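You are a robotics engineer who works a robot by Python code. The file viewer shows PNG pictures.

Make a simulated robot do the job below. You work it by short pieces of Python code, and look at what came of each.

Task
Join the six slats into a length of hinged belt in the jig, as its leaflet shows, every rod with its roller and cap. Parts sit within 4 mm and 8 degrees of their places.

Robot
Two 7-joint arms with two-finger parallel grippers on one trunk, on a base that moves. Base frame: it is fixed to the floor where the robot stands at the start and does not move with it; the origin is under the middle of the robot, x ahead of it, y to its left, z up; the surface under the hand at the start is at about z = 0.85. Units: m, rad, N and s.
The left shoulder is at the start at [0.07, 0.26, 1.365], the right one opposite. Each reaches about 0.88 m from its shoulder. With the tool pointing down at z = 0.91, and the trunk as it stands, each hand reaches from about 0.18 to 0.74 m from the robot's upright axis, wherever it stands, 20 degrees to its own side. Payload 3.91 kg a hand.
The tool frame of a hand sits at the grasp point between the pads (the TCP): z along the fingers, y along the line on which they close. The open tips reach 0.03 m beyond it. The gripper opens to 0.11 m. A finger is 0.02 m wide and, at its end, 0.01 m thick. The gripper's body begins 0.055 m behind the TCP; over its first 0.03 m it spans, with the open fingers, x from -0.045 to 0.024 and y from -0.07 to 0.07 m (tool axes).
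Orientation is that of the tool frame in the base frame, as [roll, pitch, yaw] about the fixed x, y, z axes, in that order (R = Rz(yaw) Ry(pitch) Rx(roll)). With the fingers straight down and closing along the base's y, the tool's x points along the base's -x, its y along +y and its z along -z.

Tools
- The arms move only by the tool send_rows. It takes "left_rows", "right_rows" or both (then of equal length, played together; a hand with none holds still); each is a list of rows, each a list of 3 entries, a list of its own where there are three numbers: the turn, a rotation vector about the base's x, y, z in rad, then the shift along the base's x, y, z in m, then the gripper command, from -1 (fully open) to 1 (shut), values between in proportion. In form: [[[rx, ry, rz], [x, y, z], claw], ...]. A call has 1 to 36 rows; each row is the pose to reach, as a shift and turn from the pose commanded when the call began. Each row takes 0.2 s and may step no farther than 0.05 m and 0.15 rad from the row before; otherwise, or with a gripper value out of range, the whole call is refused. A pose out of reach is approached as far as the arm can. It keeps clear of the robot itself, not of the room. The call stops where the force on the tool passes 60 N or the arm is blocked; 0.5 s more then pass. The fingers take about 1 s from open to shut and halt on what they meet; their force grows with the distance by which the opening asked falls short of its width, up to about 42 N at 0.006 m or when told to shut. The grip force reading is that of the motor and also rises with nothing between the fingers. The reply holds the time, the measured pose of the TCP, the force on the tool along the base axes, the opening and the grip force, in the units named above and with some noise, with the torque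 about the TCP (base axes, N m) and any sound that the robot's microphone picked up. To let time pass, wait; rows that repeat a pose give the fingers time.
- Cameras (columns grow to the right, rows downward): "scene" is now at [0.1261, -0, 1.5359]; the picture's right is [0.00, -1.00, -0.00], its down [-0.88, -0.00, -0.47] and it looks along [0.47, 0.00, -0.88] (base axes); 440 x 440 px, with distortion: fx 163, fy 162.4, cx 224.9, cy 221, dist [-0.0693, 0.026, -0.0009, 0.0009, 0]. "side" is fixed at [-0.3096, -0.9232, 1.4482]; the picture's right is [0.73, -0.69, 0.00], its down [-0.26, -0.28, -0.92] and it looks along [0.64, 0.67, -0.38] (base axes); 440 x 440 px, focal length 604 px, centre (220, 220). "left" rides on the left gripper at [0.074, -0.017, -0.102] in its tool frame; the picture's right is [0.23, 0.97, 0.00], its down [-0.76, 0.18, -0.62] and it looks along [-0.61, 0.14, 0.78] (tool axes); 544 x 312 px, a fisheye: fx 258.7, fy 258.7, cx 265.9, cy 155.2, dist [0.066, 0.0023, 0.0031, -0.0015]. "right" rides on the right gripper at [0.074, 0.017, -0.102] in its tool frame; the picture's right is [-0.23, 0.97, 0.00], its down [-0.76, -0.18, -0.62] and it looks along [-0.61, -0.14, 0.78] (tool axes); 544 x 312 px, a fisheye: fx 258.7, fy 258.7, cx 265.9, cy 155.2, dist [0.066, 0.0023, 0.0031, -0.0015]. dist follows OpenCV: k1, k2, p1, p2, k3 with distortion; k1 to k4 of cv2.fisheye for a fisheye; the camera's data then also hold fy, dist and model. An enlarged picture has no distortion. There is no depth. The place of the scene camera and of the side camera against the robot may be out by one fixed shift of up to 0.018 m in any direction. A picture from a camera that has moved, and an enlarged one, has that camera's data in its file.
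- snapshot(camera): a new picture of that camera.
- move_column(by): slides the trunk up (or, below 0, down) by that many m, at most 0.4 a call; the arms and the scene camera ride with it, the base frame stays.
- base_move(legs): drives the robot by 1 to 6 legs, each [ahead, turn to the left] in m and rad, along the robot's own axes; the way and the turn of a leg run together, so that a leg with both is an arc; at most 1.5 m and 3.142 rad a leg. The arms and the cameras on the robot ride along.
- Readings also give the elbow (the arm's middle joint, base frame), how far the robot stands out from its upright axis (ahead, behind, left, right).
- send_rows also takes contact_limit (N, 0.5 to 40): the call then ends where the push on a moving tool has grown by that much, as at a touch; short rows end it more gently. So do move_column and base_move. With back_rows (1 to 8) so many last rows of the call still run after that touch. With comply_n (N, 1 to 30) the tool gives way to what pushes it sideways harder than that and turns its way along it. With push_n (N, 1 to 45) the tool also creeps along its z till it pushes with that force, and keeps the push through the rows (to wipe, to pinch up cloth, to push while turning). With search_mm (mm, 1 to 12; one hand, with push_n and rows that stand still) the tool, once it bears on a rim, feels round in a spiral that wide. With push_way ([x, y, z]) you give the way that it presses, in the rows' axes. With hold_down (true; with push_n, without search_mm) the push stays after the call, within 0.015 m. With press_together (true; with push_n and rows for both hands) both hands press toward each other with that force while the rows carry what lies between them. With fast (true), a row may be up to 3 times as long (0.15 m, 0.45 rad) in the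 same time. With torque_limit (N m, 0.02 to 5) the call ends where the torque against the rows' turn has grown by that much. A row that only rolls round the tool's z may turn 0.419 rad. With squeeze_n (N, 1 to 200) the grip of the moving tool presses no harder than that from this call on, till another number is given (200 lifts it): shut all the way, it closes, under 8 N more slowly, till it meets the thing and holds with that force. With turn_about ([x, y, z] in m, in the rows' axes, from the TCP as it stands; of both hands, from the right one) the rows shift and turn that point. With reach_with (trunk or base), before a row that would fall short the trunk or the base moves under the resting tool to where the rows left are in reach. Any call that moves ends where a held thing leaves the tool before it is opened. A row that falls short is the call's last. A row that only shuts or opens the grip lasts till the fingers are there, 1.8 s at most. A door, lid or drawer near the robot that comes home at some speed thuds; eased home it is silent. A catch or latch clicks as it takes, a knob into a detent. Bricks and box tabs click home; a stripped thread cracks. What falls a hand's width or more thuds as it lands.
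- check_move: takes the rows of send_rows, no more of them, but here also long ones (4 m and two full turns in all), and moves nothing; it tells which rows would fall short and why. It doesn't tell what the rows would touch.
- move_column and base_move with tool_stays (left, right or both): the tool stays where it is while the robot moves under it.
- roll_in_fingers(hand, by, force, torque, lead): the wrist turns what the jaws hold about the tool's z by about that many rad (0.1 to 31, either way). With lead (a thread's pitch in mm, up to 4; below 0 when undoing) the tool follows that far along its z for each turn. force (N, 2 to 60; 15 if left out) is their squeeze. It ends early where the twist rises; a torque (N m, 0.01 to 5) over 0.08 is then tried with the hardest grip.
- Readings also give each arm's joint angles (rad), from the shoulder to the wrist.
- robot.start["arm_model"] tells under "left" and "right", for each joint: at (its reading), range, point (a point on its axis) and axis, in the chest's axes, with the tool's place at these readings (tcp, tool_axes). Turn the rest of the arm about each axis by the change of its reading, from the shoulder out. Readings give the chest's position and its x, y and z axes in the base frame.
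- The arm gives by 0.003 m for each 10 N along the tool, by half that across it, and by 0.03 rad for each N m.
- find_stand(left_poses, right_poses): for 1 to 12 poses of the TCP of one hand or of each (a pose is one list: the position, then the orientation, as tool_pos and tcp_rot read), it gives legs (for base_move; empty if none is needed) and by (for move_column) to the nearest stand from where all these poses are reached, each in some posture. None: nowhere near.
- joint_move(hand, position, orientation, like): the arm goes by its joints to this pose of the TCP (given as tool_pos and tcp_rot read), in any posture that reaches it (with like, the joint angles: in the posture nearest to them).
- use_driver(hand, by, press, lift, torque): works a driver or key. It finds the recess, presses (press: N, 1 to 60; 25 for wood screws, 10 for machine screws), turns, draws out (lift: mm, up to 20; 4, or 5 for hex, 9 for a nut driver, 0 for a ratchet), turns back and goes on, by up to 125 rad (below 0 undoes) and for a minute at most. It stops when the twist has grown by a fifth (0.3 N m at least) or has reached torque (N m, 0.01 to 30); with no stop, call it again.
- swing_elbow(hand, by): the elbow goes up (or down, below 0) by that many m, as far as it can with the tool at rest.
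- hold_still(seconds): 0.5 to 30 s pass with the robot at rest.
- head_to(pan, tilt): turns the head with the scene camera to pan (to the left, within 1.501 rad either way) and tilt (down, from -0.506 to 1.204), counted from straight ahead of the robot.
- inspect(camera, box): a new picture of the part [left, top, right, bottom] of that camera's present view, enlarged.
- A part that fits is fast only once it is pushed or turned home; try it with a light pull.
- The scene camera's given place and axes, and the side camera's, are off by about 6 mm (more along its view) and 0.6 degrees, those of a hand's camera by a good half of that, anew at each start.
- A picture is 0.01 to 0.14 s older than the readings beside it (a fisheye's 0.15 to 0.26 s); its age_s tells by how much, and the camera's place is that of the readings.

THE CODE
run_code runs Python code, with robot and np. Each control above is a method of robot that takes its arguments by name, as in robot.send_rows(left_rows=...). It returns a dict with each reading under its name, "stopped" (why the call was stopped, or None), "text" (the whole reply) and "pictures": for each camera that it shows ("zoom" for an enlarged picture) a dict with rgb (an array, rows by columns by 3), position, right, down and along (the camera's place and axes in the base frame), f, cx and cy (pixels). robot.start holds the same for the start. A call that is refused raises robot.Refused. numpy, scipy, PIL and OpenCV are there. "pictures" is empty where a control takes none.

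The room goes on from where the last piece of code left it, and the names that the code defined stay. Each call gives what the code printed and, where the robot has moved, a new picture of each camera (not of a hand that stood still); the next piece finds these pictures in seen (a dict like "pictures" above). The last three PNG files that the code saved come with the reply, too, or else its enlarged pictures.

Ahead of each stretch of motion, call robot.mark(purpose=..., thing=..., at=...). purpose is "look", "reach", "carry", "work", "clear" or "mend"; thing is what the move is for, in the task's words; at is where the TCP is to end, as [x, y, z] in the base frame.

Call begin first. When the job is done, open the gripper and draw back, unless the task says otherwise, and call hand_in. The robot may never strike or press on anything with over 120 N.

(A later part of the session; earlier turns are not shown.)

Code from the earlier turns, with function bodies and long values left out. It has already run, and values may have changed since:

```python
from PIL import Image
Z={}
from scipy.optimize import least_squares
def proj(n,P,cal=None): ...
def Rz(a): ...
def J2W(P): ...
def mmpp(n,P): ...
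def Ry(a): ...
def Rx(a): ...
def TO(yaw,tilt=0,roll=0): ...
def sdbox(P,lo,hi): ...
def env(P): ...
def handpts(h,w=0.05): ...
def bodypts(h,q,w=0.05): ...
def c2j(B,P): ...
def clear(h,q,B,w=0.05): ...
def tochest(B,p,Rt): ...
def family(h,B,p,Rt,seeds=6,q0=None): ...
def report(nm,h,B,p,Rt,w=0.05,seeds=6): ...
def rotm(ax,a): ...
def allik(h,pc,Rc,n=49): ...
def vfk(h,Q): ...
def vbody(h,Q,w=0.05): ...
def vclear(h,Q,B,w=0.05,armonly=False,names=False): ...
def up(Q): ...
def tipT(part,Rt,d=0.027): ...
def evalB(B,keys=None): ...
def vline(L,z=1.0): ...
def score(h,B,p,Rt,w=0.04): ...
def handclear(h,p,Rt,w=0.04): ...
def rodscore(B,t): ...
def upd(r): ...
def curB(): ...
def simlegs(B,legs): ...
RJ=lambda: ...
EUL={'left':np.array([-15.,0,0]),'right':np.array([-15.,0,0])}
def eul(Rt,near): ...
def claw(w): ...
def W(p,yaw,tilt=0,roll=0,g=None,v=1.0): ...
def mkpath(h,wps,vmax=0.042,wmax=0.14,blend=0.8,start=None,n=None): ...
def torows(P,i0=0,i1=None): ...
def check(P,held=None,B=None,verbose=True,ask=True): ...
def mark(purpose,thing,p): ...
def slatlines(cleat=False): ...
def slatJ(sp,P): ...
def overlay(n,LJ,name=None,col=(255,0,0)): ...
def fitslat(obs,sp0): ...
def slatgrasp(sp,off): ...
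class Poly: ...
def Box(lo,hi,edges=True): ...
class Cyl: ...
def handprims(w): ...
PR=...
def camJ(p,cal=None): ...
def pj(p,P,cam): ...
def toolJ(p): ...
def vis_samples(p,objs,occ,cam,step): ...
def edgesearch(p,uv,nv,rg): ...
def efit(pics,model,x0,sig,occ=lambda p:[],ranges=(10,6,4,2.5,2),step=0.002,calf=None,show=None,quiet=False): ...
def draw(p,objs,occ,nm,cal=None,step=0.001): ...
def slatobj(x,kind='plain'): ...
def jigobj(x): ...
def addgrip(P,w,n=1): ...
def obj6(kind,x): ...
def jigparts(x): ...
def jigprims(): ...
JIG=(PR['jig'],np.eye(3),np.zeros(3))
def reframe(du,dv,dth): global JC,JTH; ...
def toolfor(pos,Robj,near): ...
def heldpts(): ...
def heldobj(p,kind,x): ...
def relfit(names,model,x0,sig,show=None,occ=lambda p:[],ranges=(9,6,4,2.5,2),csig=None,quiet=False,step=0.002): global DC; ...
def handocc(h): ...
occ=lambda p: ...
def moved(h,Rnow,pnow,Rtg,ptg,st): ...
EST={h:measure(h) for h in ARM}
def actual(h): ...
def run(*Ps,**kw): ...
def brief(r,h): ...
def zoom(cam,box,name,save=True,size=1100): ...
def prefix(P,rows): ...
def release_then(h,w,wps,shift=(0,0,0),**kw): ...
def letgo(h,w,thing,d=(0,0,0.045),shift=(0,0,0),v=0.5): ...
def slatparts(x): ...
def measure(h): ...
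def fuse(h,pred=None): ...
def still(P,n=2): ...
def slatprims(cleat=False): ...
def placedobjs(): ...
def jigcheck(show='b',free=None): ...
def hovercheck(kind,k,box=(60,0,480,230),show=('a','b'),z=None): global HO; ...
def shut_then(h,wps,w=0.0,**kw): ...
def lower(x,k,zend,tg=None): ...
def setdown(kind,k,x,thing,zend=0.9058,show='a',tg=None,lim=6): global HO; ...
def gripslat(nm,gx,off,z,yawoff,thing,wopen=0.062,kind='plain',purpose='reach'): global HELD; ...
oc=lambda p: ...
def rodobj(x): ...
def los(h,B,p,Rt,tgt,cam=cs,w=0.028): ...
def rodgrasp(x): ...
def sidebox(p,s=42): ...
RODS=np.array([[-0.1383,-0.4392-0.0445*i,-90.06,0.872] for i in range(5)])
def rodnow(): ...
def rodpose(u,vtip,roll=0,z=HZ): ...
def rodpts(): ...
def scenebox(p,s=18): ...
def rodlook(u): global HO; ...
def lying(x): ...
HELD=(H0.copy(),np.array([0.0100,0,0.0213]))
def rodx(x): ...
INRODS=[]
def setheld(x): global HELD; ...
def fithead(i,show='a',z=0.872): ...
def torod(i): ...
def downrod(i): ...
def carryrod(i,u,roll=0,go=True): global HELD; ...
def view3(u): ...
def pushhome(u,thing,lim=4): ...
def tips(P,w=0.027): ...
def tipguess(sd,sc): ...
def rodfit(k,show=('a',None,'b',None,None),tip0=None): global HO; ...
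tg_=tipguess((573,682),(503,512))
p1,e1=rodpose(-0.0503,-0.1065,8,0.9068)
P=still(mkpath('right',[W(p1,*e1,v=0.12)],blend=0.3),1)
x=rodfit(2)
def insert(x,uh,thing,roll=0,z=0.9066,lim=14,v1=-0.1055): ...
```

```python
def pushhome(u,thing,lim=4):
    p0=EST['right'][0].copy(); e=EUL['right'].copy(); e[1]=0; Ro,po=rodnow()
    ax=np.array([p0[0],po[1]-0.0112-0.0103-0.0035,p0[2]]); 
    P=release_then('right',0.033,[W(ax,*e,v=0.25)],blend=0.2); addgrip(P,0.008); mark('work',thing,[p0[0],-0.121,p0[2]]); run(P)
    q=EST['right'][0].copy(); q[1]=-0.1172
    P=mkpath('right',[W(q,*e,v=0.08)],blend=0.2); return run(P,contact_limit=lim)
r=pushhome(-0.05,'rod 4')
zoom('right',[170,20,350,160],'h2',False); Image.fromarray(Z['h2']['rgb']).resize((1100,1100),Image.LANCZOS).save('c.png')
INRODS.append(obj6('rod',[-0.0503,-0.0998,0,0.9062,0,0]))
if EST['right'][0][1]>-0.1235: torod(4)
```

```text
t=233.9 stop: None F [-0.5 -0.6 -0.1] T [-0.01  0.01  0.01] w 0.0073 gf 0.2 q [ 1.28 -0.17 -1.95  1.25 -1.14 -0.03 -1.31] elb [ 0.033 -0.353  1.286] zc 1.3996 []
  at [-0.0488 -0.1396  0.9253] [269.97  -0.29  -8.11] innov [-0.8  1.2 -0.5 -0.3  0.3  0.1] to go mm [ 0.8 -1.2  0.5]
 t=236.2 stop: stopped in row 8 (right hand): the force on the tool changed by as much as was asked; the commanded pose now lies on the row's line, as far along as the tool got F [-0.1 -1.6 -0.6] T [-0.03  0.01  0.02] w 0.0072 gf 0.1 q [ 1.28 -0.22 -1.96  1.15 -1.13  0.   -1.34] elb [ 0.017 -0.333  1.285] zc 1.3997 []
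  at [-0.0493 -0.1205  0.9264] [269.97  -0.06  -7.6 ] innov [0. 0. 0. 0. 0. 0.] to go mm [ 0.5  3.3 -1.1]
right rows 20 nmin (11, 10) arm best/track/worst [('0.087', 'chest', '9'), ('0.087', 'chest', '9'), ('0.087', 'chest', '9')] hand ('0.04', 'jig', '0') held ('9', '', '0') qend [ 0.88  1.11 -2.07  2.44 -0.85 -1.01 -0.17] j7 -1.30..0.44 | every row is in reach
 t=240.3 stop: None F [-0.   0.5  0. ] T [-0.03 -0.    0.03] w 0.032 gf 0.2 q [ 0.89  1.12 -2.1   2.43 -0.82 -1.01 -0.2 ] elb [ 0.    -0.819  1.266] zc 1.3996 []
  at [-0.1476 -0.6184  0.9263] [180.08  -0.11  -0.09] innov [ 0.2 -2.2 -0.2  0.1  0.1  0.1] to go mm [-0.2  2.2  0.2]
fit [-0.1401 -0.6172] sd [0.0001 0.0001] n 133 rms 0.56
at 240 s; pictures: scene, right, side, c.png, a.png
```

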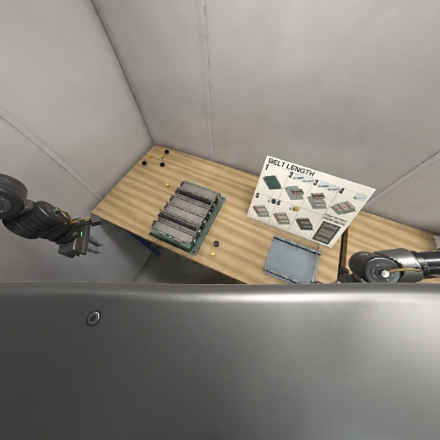

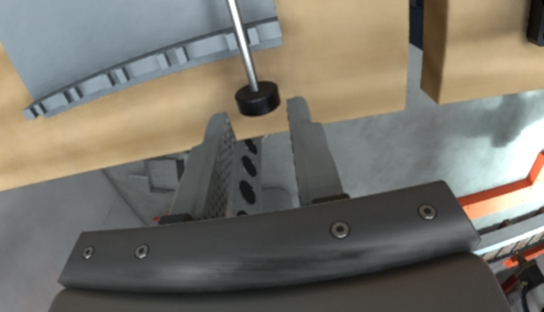

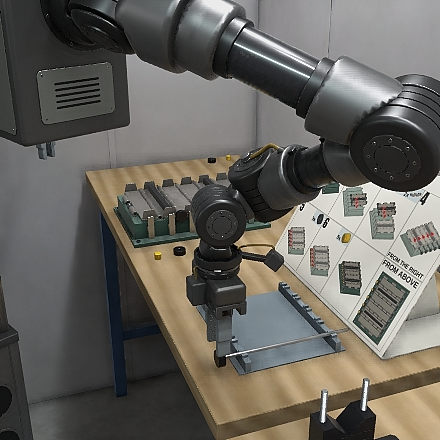

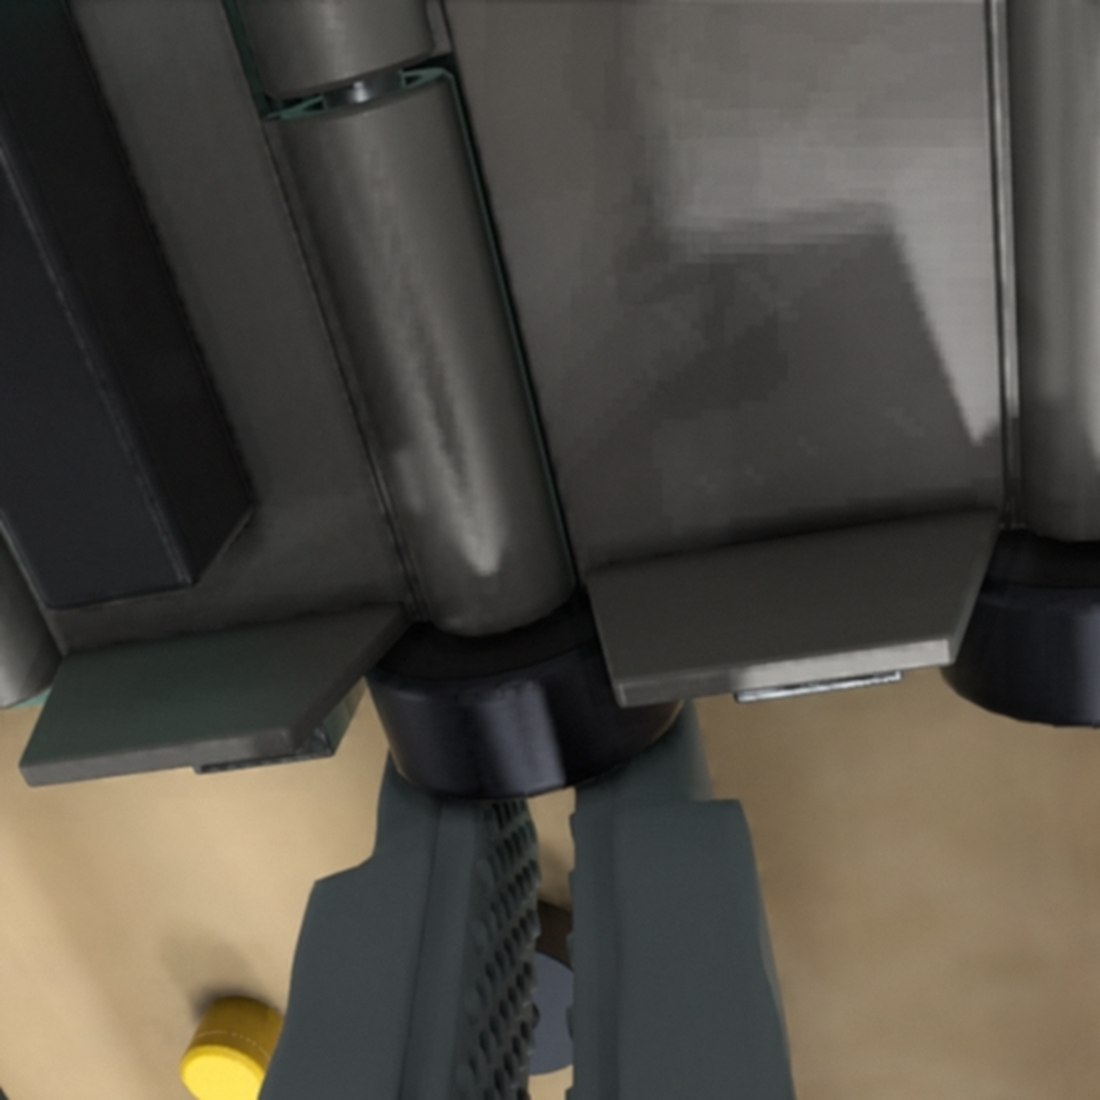

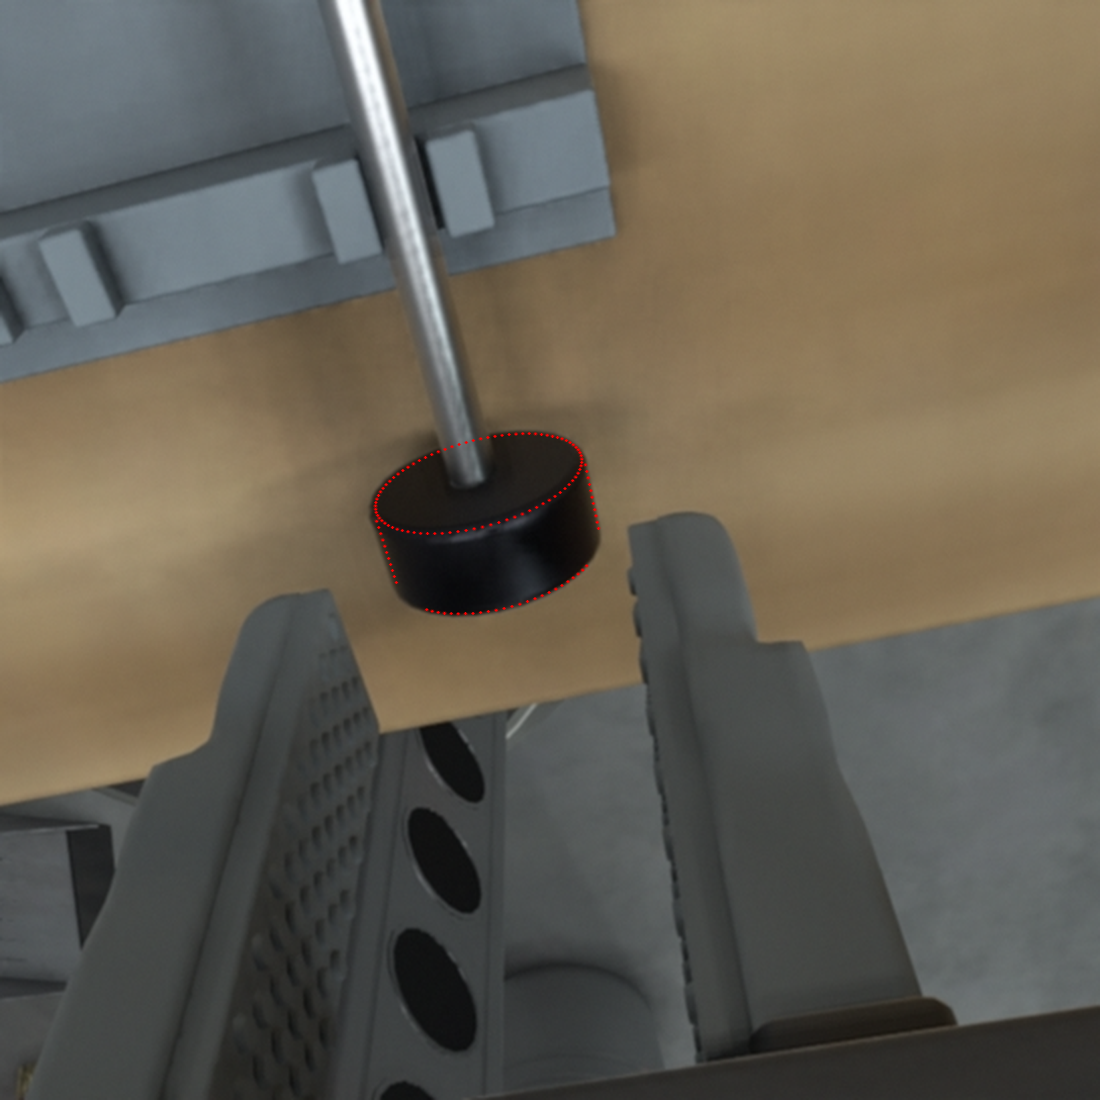

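```python
def carryrod(i,u,roll=0,go=True):
    global HELD
    p0=EST['right'][0].copy(); R0=EST['right'][1]; e0=EUL['right'].copy()
    Rh=R0.T@Rz(np.radians(e0[0]-270)); HELD=(Rh,R0.T@(np.array([RODS[i,0]+0.0004,p0[1],0.8718])-p0)); print('held',HELD[1])
    ph,eh=rodpose(u,-0.112,roll)
    wp=[W(p0+[0,0,0.017],e0[0],1,0,v=0.15),W([-0.146,p0[1]+0.012,p0[2]+0.022],182,1.5,v=0.3),W([-0.14,-0.41,p0[2]+0.024],215,1.5,v=0.8),W([(-0.135+ph[0])/2,-0.385,ph[2]+0.001],250,0.5,eh[2]/2,v=0.7),W(ph+[-0.005,-0.012,0.001],eh[0]-2,eh[1],eh[2],v=0.6),W(ph,*eh,v=0.25)]
    P=still(shut_then('right',wp,blend=0.6)); check(P,held=rodpts())
    T=np.array([y[:3]+TO(*y[3:6])@rodpts()[-1] for y in P['Y']]); print('tip leaf',env(T)['leaf'].min().round(3),'last tips',np.round(T[-9:-2,:2],3).tolist())
    return P
RODS[4,1]-=0.0008; RODS[4,0]+=0.0012
r=downrod(4); RODS[4,0]-=0.0012
if not r['stopped']: P=carryrod(4,-0.0997,roll=13)
```

```text
t=242.2 stop: None F [ 0.1 -0.1  0.4] T [ 0.02 -0.01  0.  ] w 0.032 gf 0.1 q [ 0.77  1.1  -2.04  2.32 -0.64 -1.01 -0.39] elb [-0.013 -0.82   1.247] zc 1.3995 []
  at [-0.1479 -0.6155  0.8901] [180.08   0.52   0.09] innov [-0.2  2.3 -1.7 -0.1 -0.5  0.1] to go mm [ 0.2 -2.3  1.7]
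held [ 0.0081 -0.      0.0184]
right rows 23 nmin (10, 8) arm best/track/worst [('0.068', 'chest', '10'), ('0.067', 'chest', '10'), ('0.067', 'chest', '10')] hand ('0.055', 'table', '0') held ('0.004', 'jig', '20') qend [ 1.22  0.32 -1.99  2.   -1.1  -0.32 -1.14] j7 -1.14..0.42 | every row is in reach
tip leaf 0.029 last tips [[-0.009, -0.186], [-0.032, -0.167], [-0.054, -0.15], [-0.075, -0.135], [-0.092, -0.124], [-0.099, -0.115], [-0.1, -0.112]]
at 242 s; pictures: scene, right, side
```

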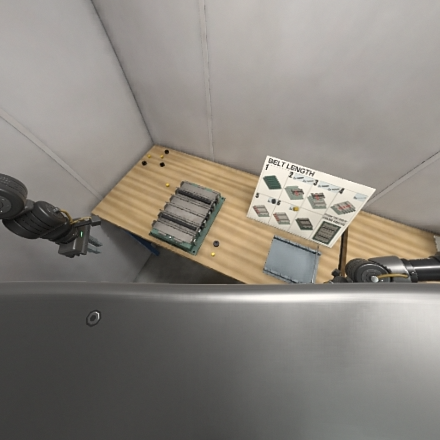

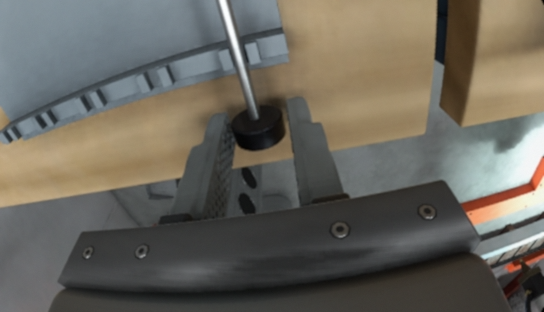

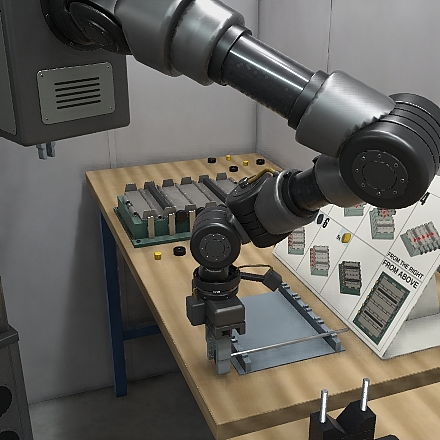

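```python
mark('carry','rod 5',P['Y'][-1,:3]); r=run(P)
if not r['stopped']: x=rodfit(1)
```

```text
t=247.2 stop: None F [ 0.6 -0.3 -0.2] T [-0.08  0.   -0.03] w 0.0264 gf 42.3 q [ 1.24  0.32 -2.02  2.   -1.07 -0.32 -1.13] elb [ 0.097 -0.521  1.27 ] zc 1.4021 []
  at [-0.0946 -0.3475  0.9259] [269.63   0.29 -12.81] innov [ 1.  -1.2  1.5 -0.2 -0.1 -0.3] to go mm [-1.   1.2 -1.5]
pred [-0.0977 -0.1133  0.9072 -0.2553 -0.2162]
rel [-0.0959 -0.1143  0.9073 -0.6028 -0.5278 -0.1256  0.0006 -0.0757 -0.0011] dcam {'right': [0.4, 1.0, 0.5, -0.8, 0.1, 0.2], 'scene': [0.9, -0.0, -2.2, 0.3, -1.0, -0.2], 'side': [1.3, -0.6, 0.4, -0.5, -0.9, -0.1]}
head [-0.0983 -0.3403  0.9094] pred [-0.0987 -0.3393  0.908 ] bore u -0.10063730120509973 -0.10074428536500207
at 247 s; pictures: scene, right, side, a.png, b.png
```

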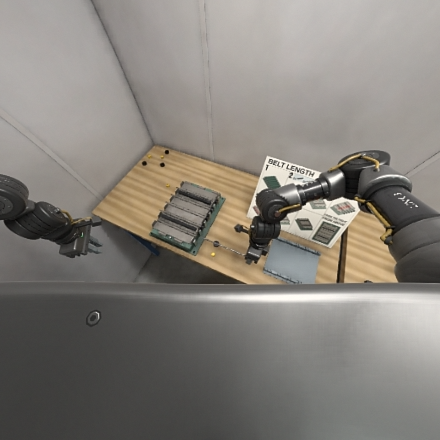

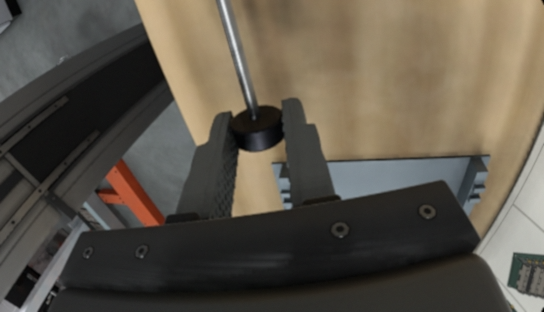

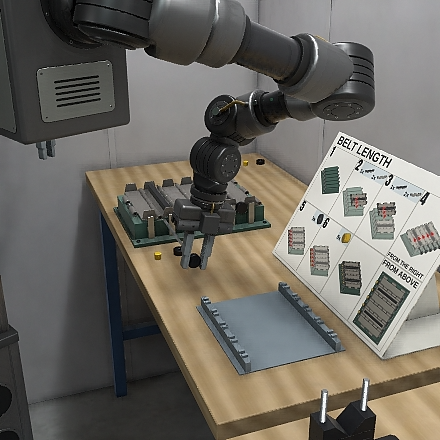

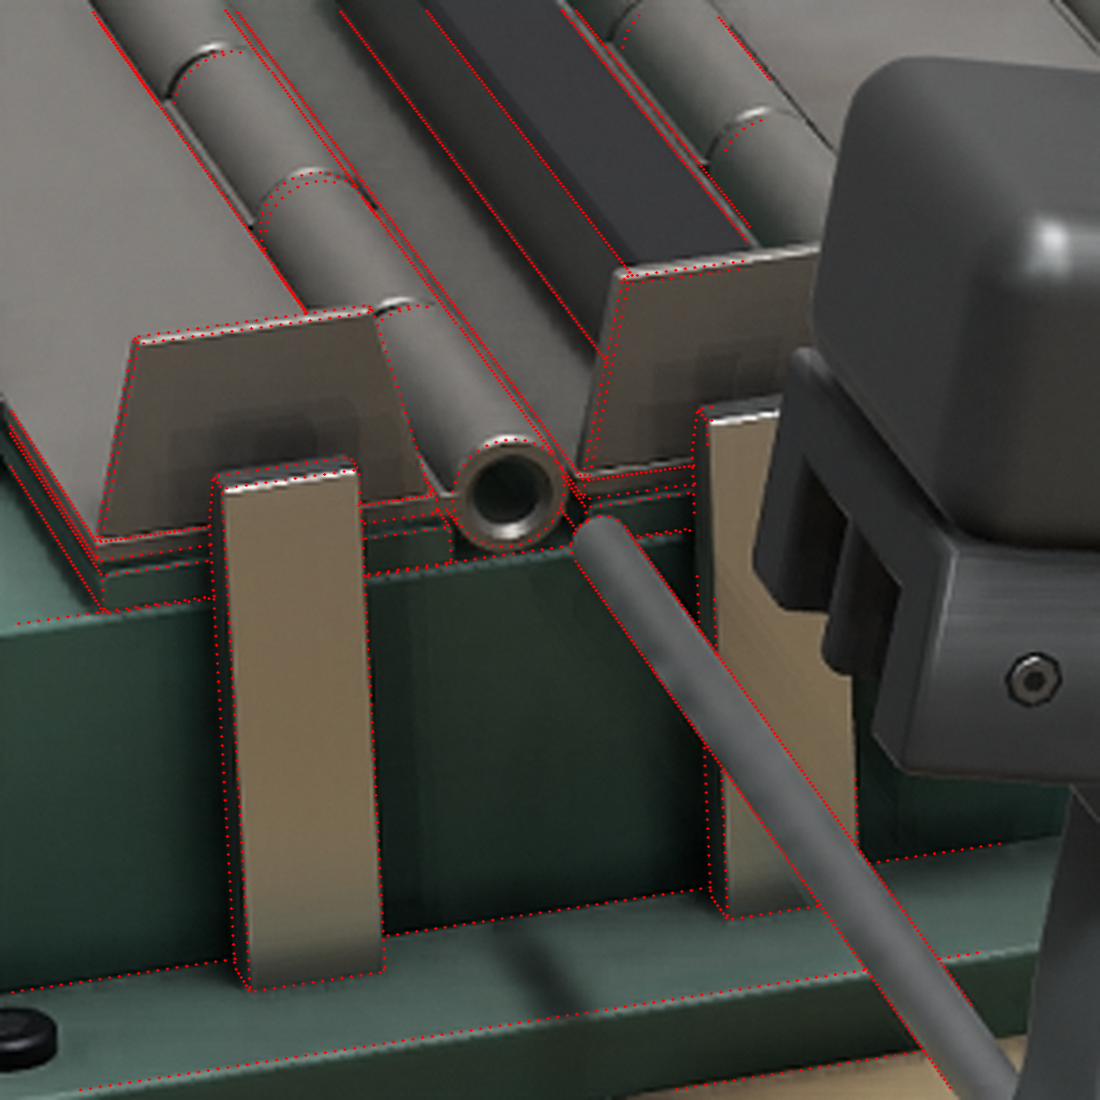

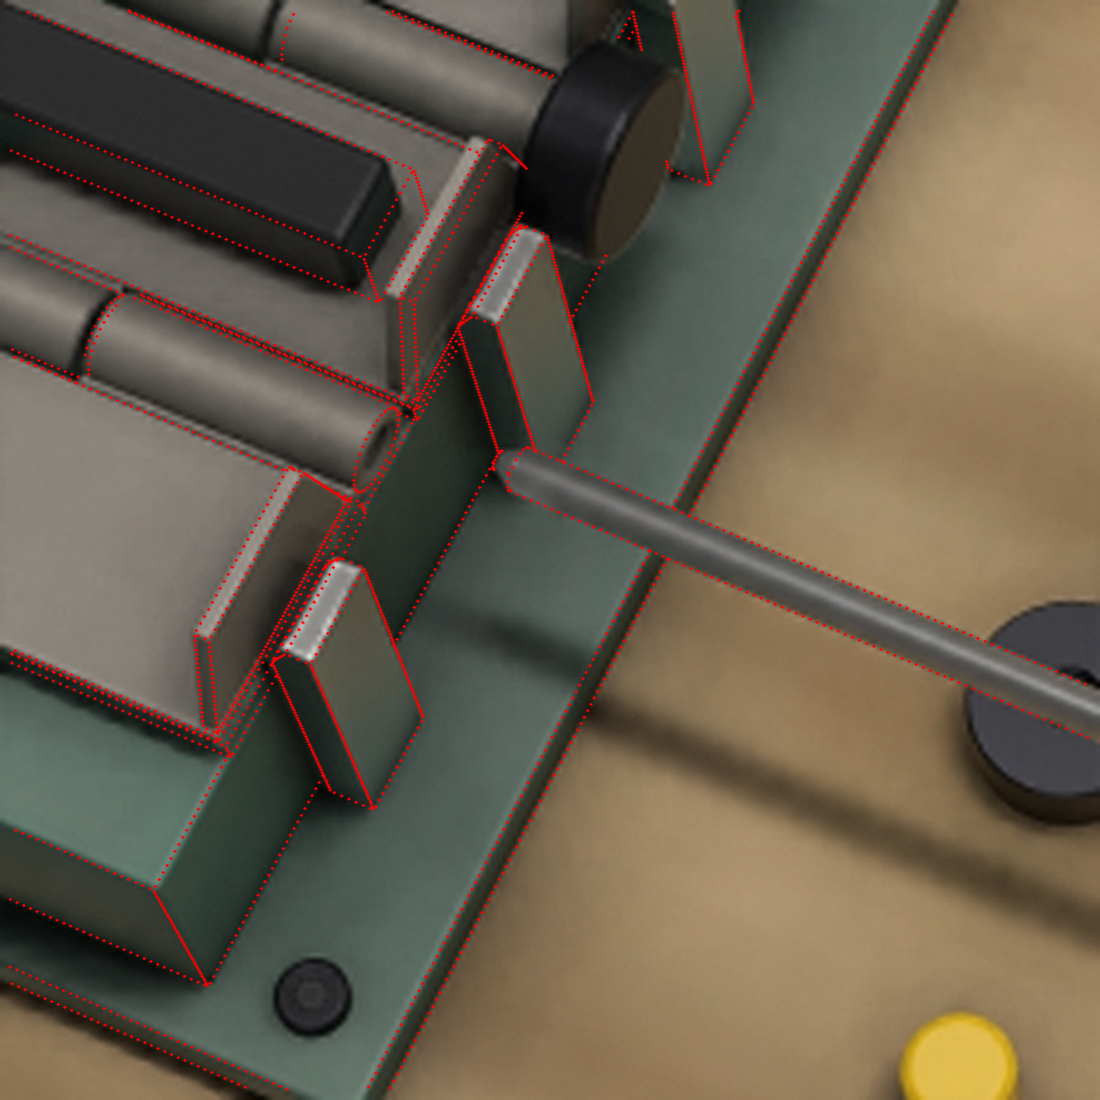

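```python
r=insert(x,-0.1004,'rod 5',roll=13,z=0.9068,v1=-0.107); view3(-0.06)
```

```text
held [0.0071 0.0001 0.017 ] [0.9999 0.0071 0.013 ]
[-0.0966 -0.3403  0.9233] [270.2297   0.815  -12.9957] [-0.0966 -0.1224  0.9233]
36
 t=257.1 stop: None F [ 0.3  0.5 -2.7] T [-0.14 -0.    0.01] w 0.0264 gf 42.4 q [ 1.25 -0.22 -1.96  1.23 -1.1   0.02 -1.27] elb [ 0.016 -0.33   1.279] zc 1.4008 []
  at [-0.0963 -0.1221  0.9244] [270.26   0.69 -13.04] innov [ 0.3  0.3  1.1 -0.1  0.   0. ] to go mm [-0.3 -0.3 -1.1]
at 257 s; pictures: scene, right, side, b.png, c.png
```

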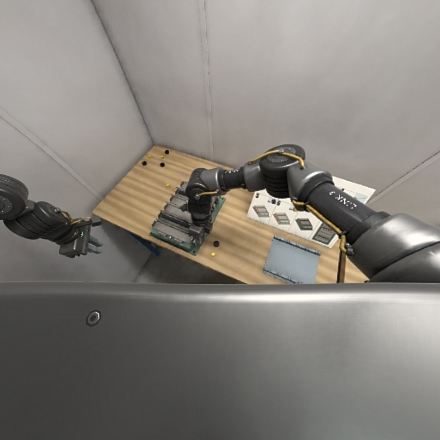

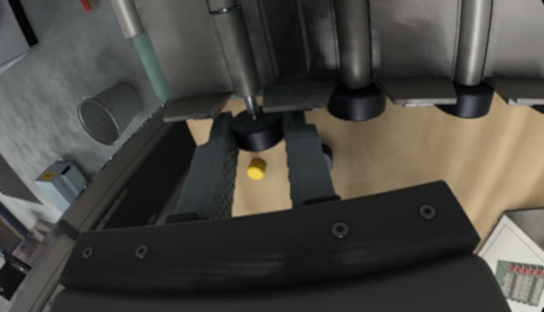

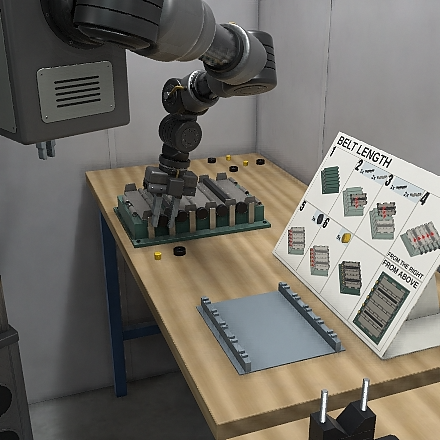

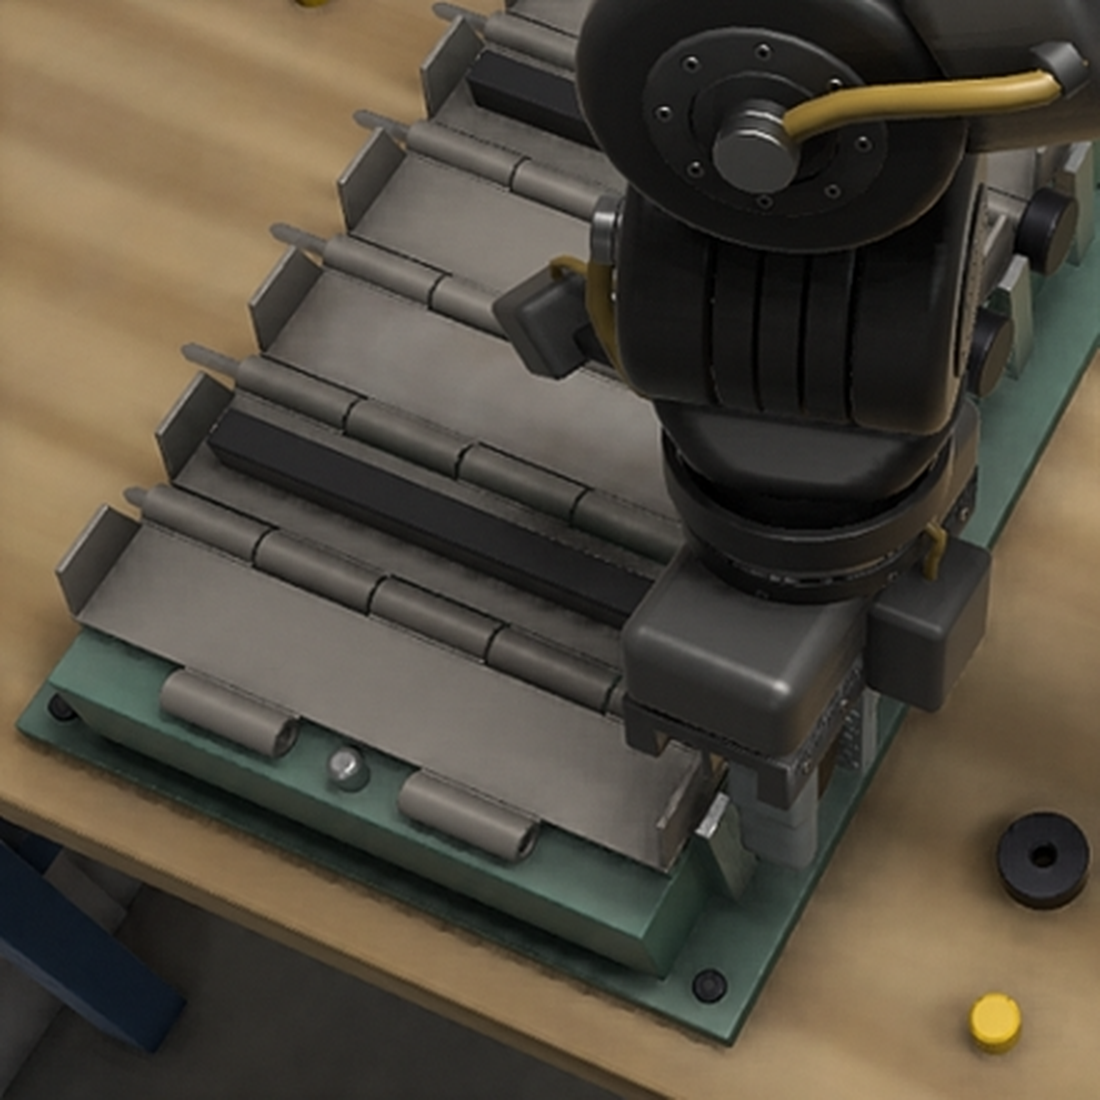

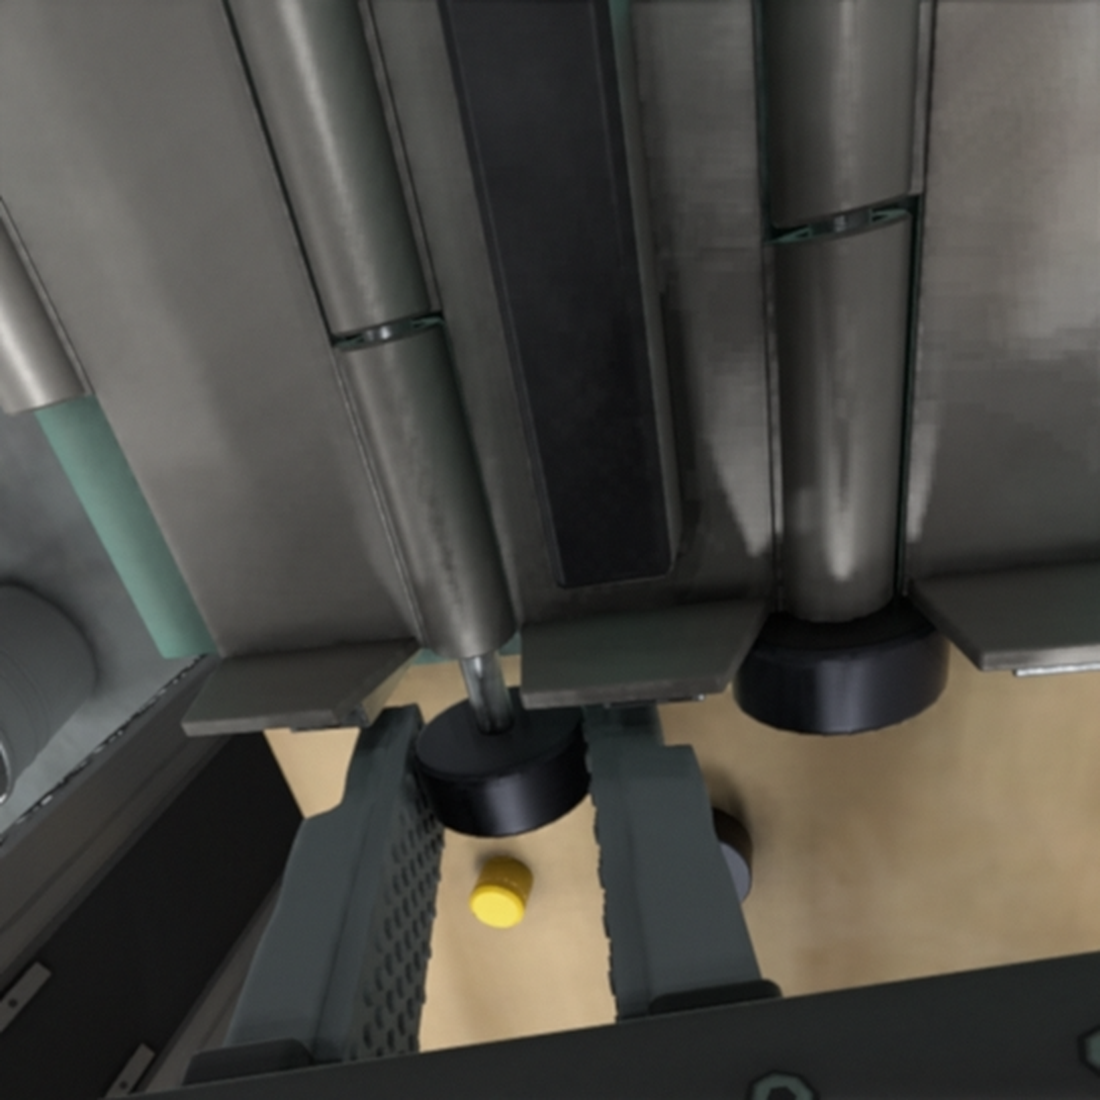

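```python
r=pushhome(-0.1,'rod 5')
INRODS.append(obj6('rod',[-0.1005,-0.0998,0,0.9062,0,0]))
zoom('scene',scenebox([0,0.11,0.906],30),'s1',False); zoom('scene',scenebox([0.27,0.36,0.86],24),'s2',False); zoom('side',[195,135,275,195],'d2',False)
draw(Z['s1'],INRODS,placedobjs()+[JIG],'a')
for n,o in(('s2','b'),('d2','c')): Image.fromarray(Z[n]['rgb']).resize((1100,1100),Image.LANCZOS).save(o+'.png')
```

```text
t=259.5 stop: None F [ 0.   0.  -0.1] T [-0.03  0.01 -0.01] w 0.0071 gf 0.1 q [ 1.25 -0.18 -1.95  1.31 -1.1  -0.   -1.24] elb [ 0.025 -0.346  1.276] zc 1.4008 []
  at [-0.0974 -0.1406  0.9226] [270.26   0.11 -13.1 ] innov [-1.1 -0.7 -1.8  0.1  0.1  0. ] to go mm [1.1 0.7 1.8]
 t=261.8 stop: stopped in row 8 (right hand): the force on the tool changed by as much as was asked; the commanded pose now lies on the row's line, as far along as the tool got F [ 0.6  0.2 -1.1] T [ 0.    0.02 -0.01] w 0.0071 gf 0.1 q [ 1.25 -0.24 -1.96  1.22 -1.11  0.03 -1.27] elb [ 0.01  -0.329  1.279] zc 1.4008 []
  at [-0.098  -0.1206  0.9233] [270.26   0.06 -13.1 ] innov [0. 0. 0. 0. 0. 0.] to go mm [ 0.6  3.4 -0.7]
at 262 s; pictures: scene, right, side, a.png, b.png, c.png
```

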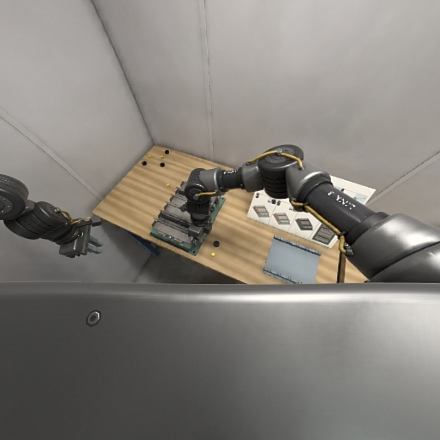

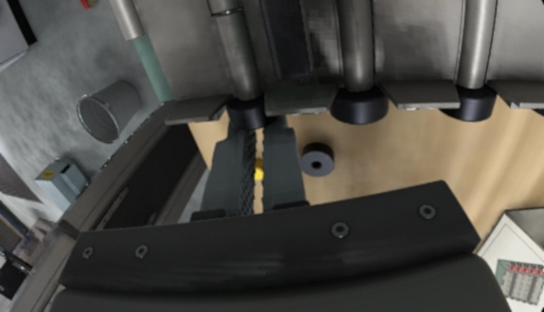

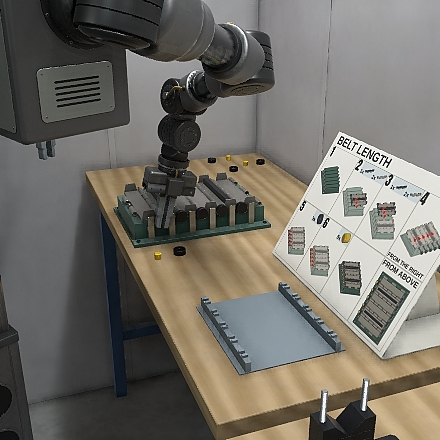

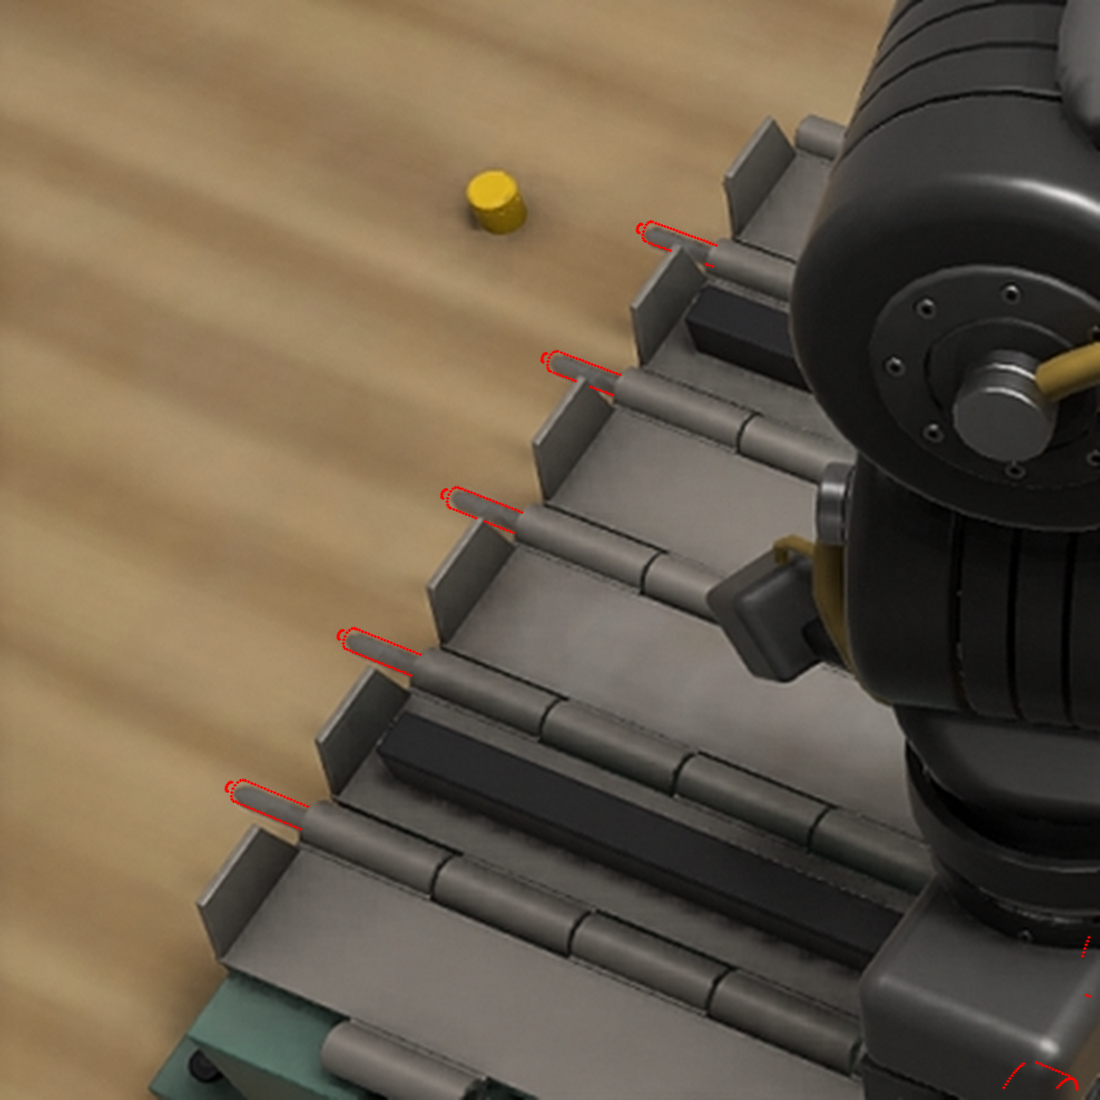

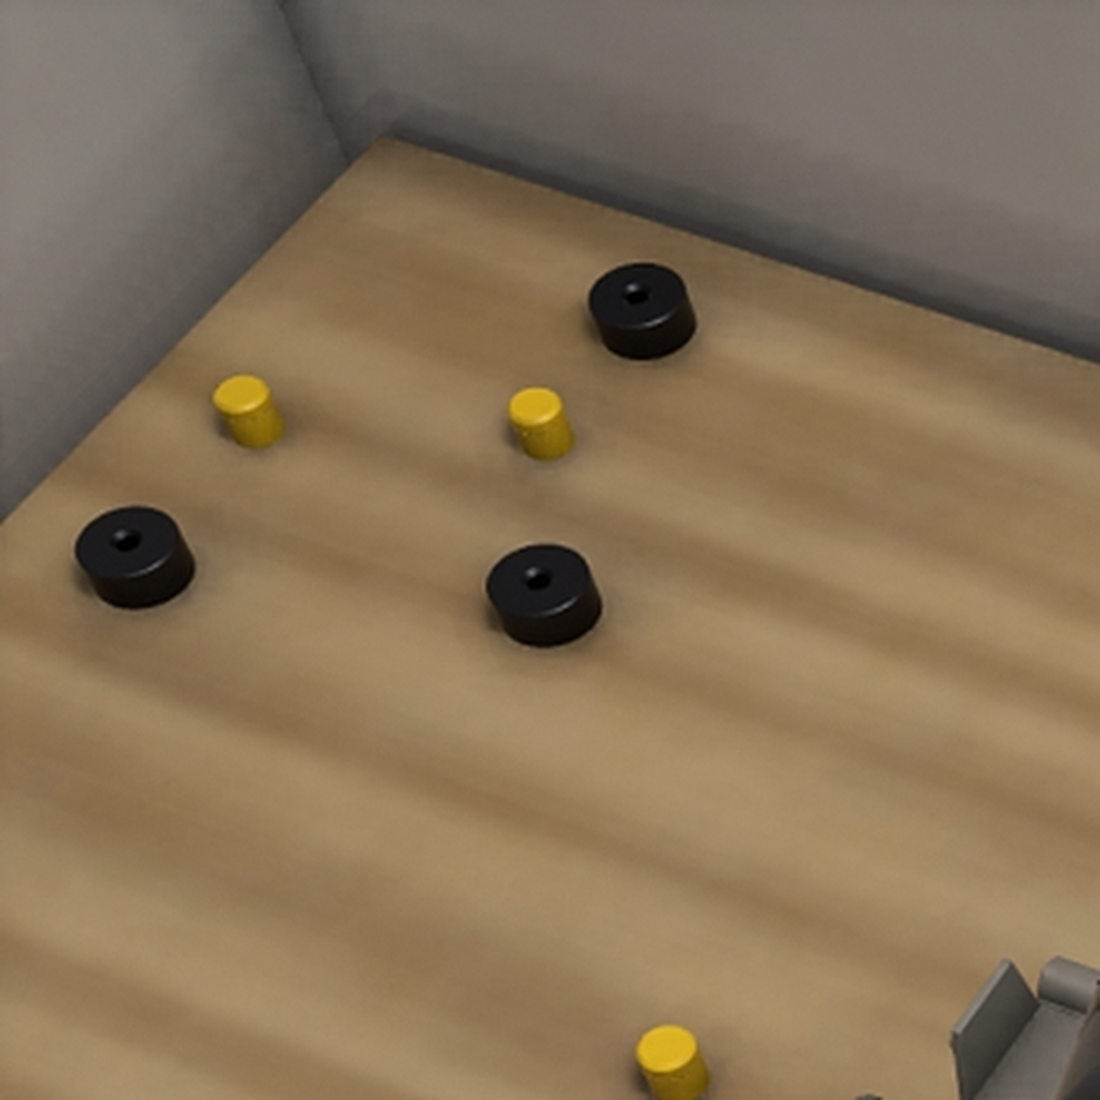

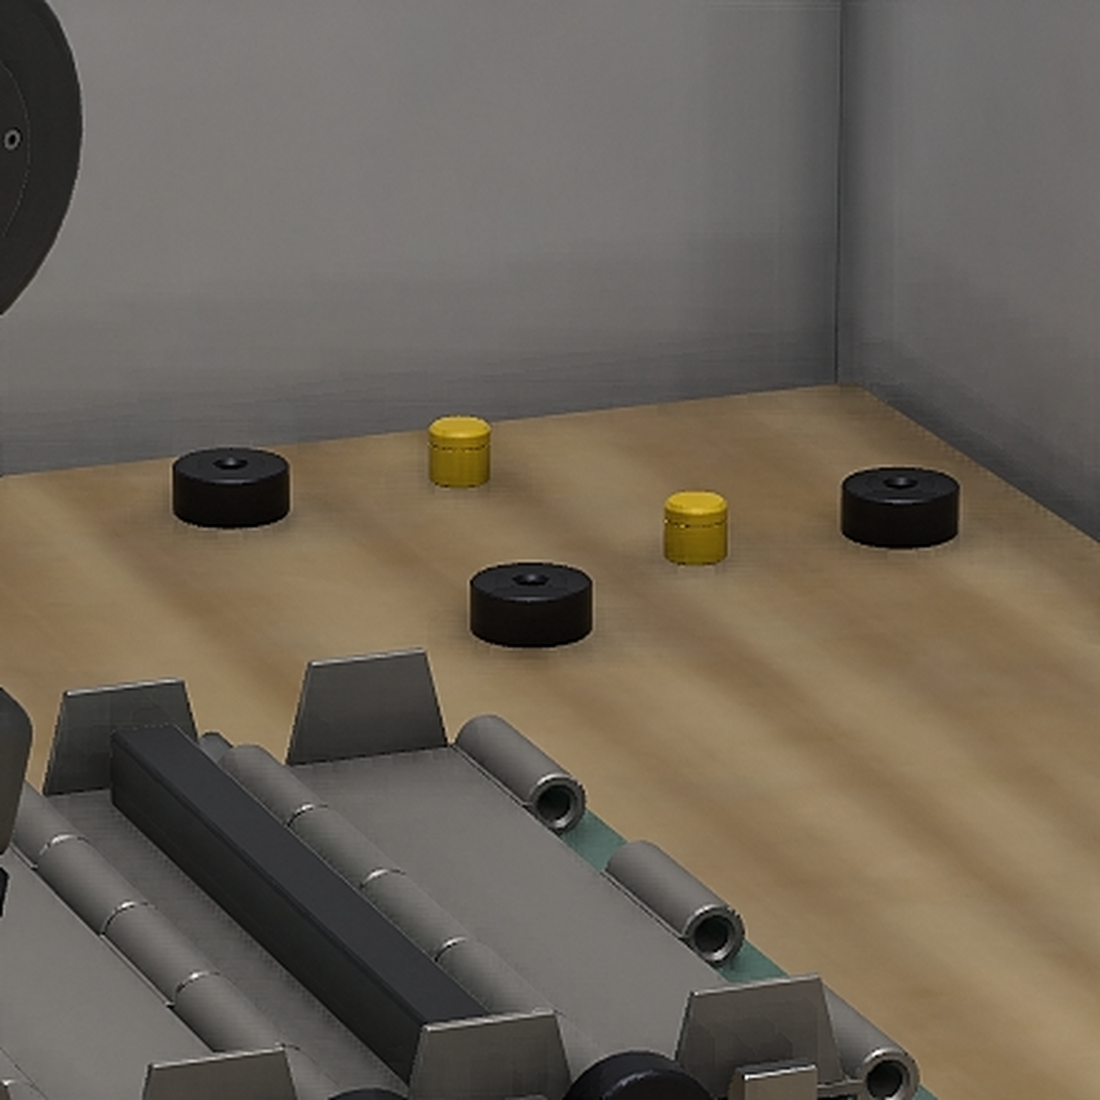

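```python
def flat(kind,x): return (PR[kind],np.eye(3),np.array([x[0],x[1],0.856 if kind=='roller' else 0.857]))
def pix2(n,uv,z):
    f=lambda p:proj(n,J2W([p[0],p[1],z]))-uv
    return least_squares(f,[0.2,0.0] if Z[n]['cam']!='right' else [0.35,-0.42],x_scale=1e-3).x
g0={'R2':pix2('s2',(539,579),0.862),'R3':pix2('s2',(126,540),0.862),'R4':pix2('s2',(637,293),0.862),'C3':pix2('s2',(535,406),0.864),'C4':pix2('s2',(241,394),0.864),'C2':pix2('s1',(492,188),0.864),
    'R5':pix2('back2',(543,531),0.862),'C5':pix2('back2',(460,686),0.864)}
print(g0, pix2('back',(713,686),0.862))
ks=['R2','R3','R4','C3','C4']
xx=relfit(['s2','d2'],lambda x,p:[flat('roller' if k[0]=='R' else 'cap',x[2*i:2*i+2]) for i,k in enumerate(ks)],np.concatenate([g0[k] for k in ks]),[.004]*10,show=['a','b'],step=0.001,csig={'scene':[.002]*3+[.002]*3})
PT={k:xx[2*i:2*i+2] for i,k in enumerate(ks)}
PT.update(C2=g0['C2'],R5=g0['R5'],C5=g0['C5'])
zoom('side',sidebox([-0.108,-0.19,0.857],22),'d3',False); zoom('scene',scenebox([-0.108,-0.19,0.857],16),'s3',False)
xx=relfit(['s3','d3'],lambda x,p:[flat('roller',x[:2]),flat('cap',x[2:])],[-0.082,-0.185,-0.134,-0.194],[.004]*4,show=[None,'c'],step=0.001,csig={'scene':[.002]*3+[.002]*3})
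PT.update(R1=xx[:2],C1=xx[2:]); print(PT)
```

```text
{'R2': array([0.2482, 0.3268]), 'R3': array([0.2146, 0.438 ]), 'R4': array([0.3571, 0.3658]), 'C3': array([0.3036, 0.3641]), 'C4': array([0.2739, 0.4418]), 'C2': array([0.1211, 0.2042]), 'R5': array([ 0.3558, -0.3988]), 'C5': array([ 0.366 , -0.4624])} [ 0.3508 -0.3962]
rel [0.2488 0.3282 0.2151 0.4391 0.3576 0.3667 0.3057 0.3673 0.2761 0.4453] dcam {'scene': [0.7, 0.3, -2.3, 0.4, -0.3, 0.1], 'side': [-0.0, 0.1, -0.3, 0.1, 0.0, -0.1]}
rel [-0.0809 -0.1847 -0.1331 -0.1927] dcam {'scene': [-1.1, -0.9, -1.7, 0.7, -0.6, 0.4], 'side': [0.1, -0.2, -0.5, 0.4, 0.0, -0.1]}
{'R2': array([0.2488, 0.3282]), 'R3': array([0.2151, 0.4391]), 'R4': array([0.3576, 0.3667]), 'C3': array([0.3057, 0.3673]), 'C4': array([0.2761, 0.4453]), 'C2': array([0.1211, 0.2042]), 'R5': array([ 0.3558, -0.3988]), 'C5': array([ 0.366 , -0.4624]), 'R1': array([-0.0809, -0.1847]), 'C1': array([-0.1331, -0.1927])}
at 262 s; pictures: a.png, b.png, c.png
```

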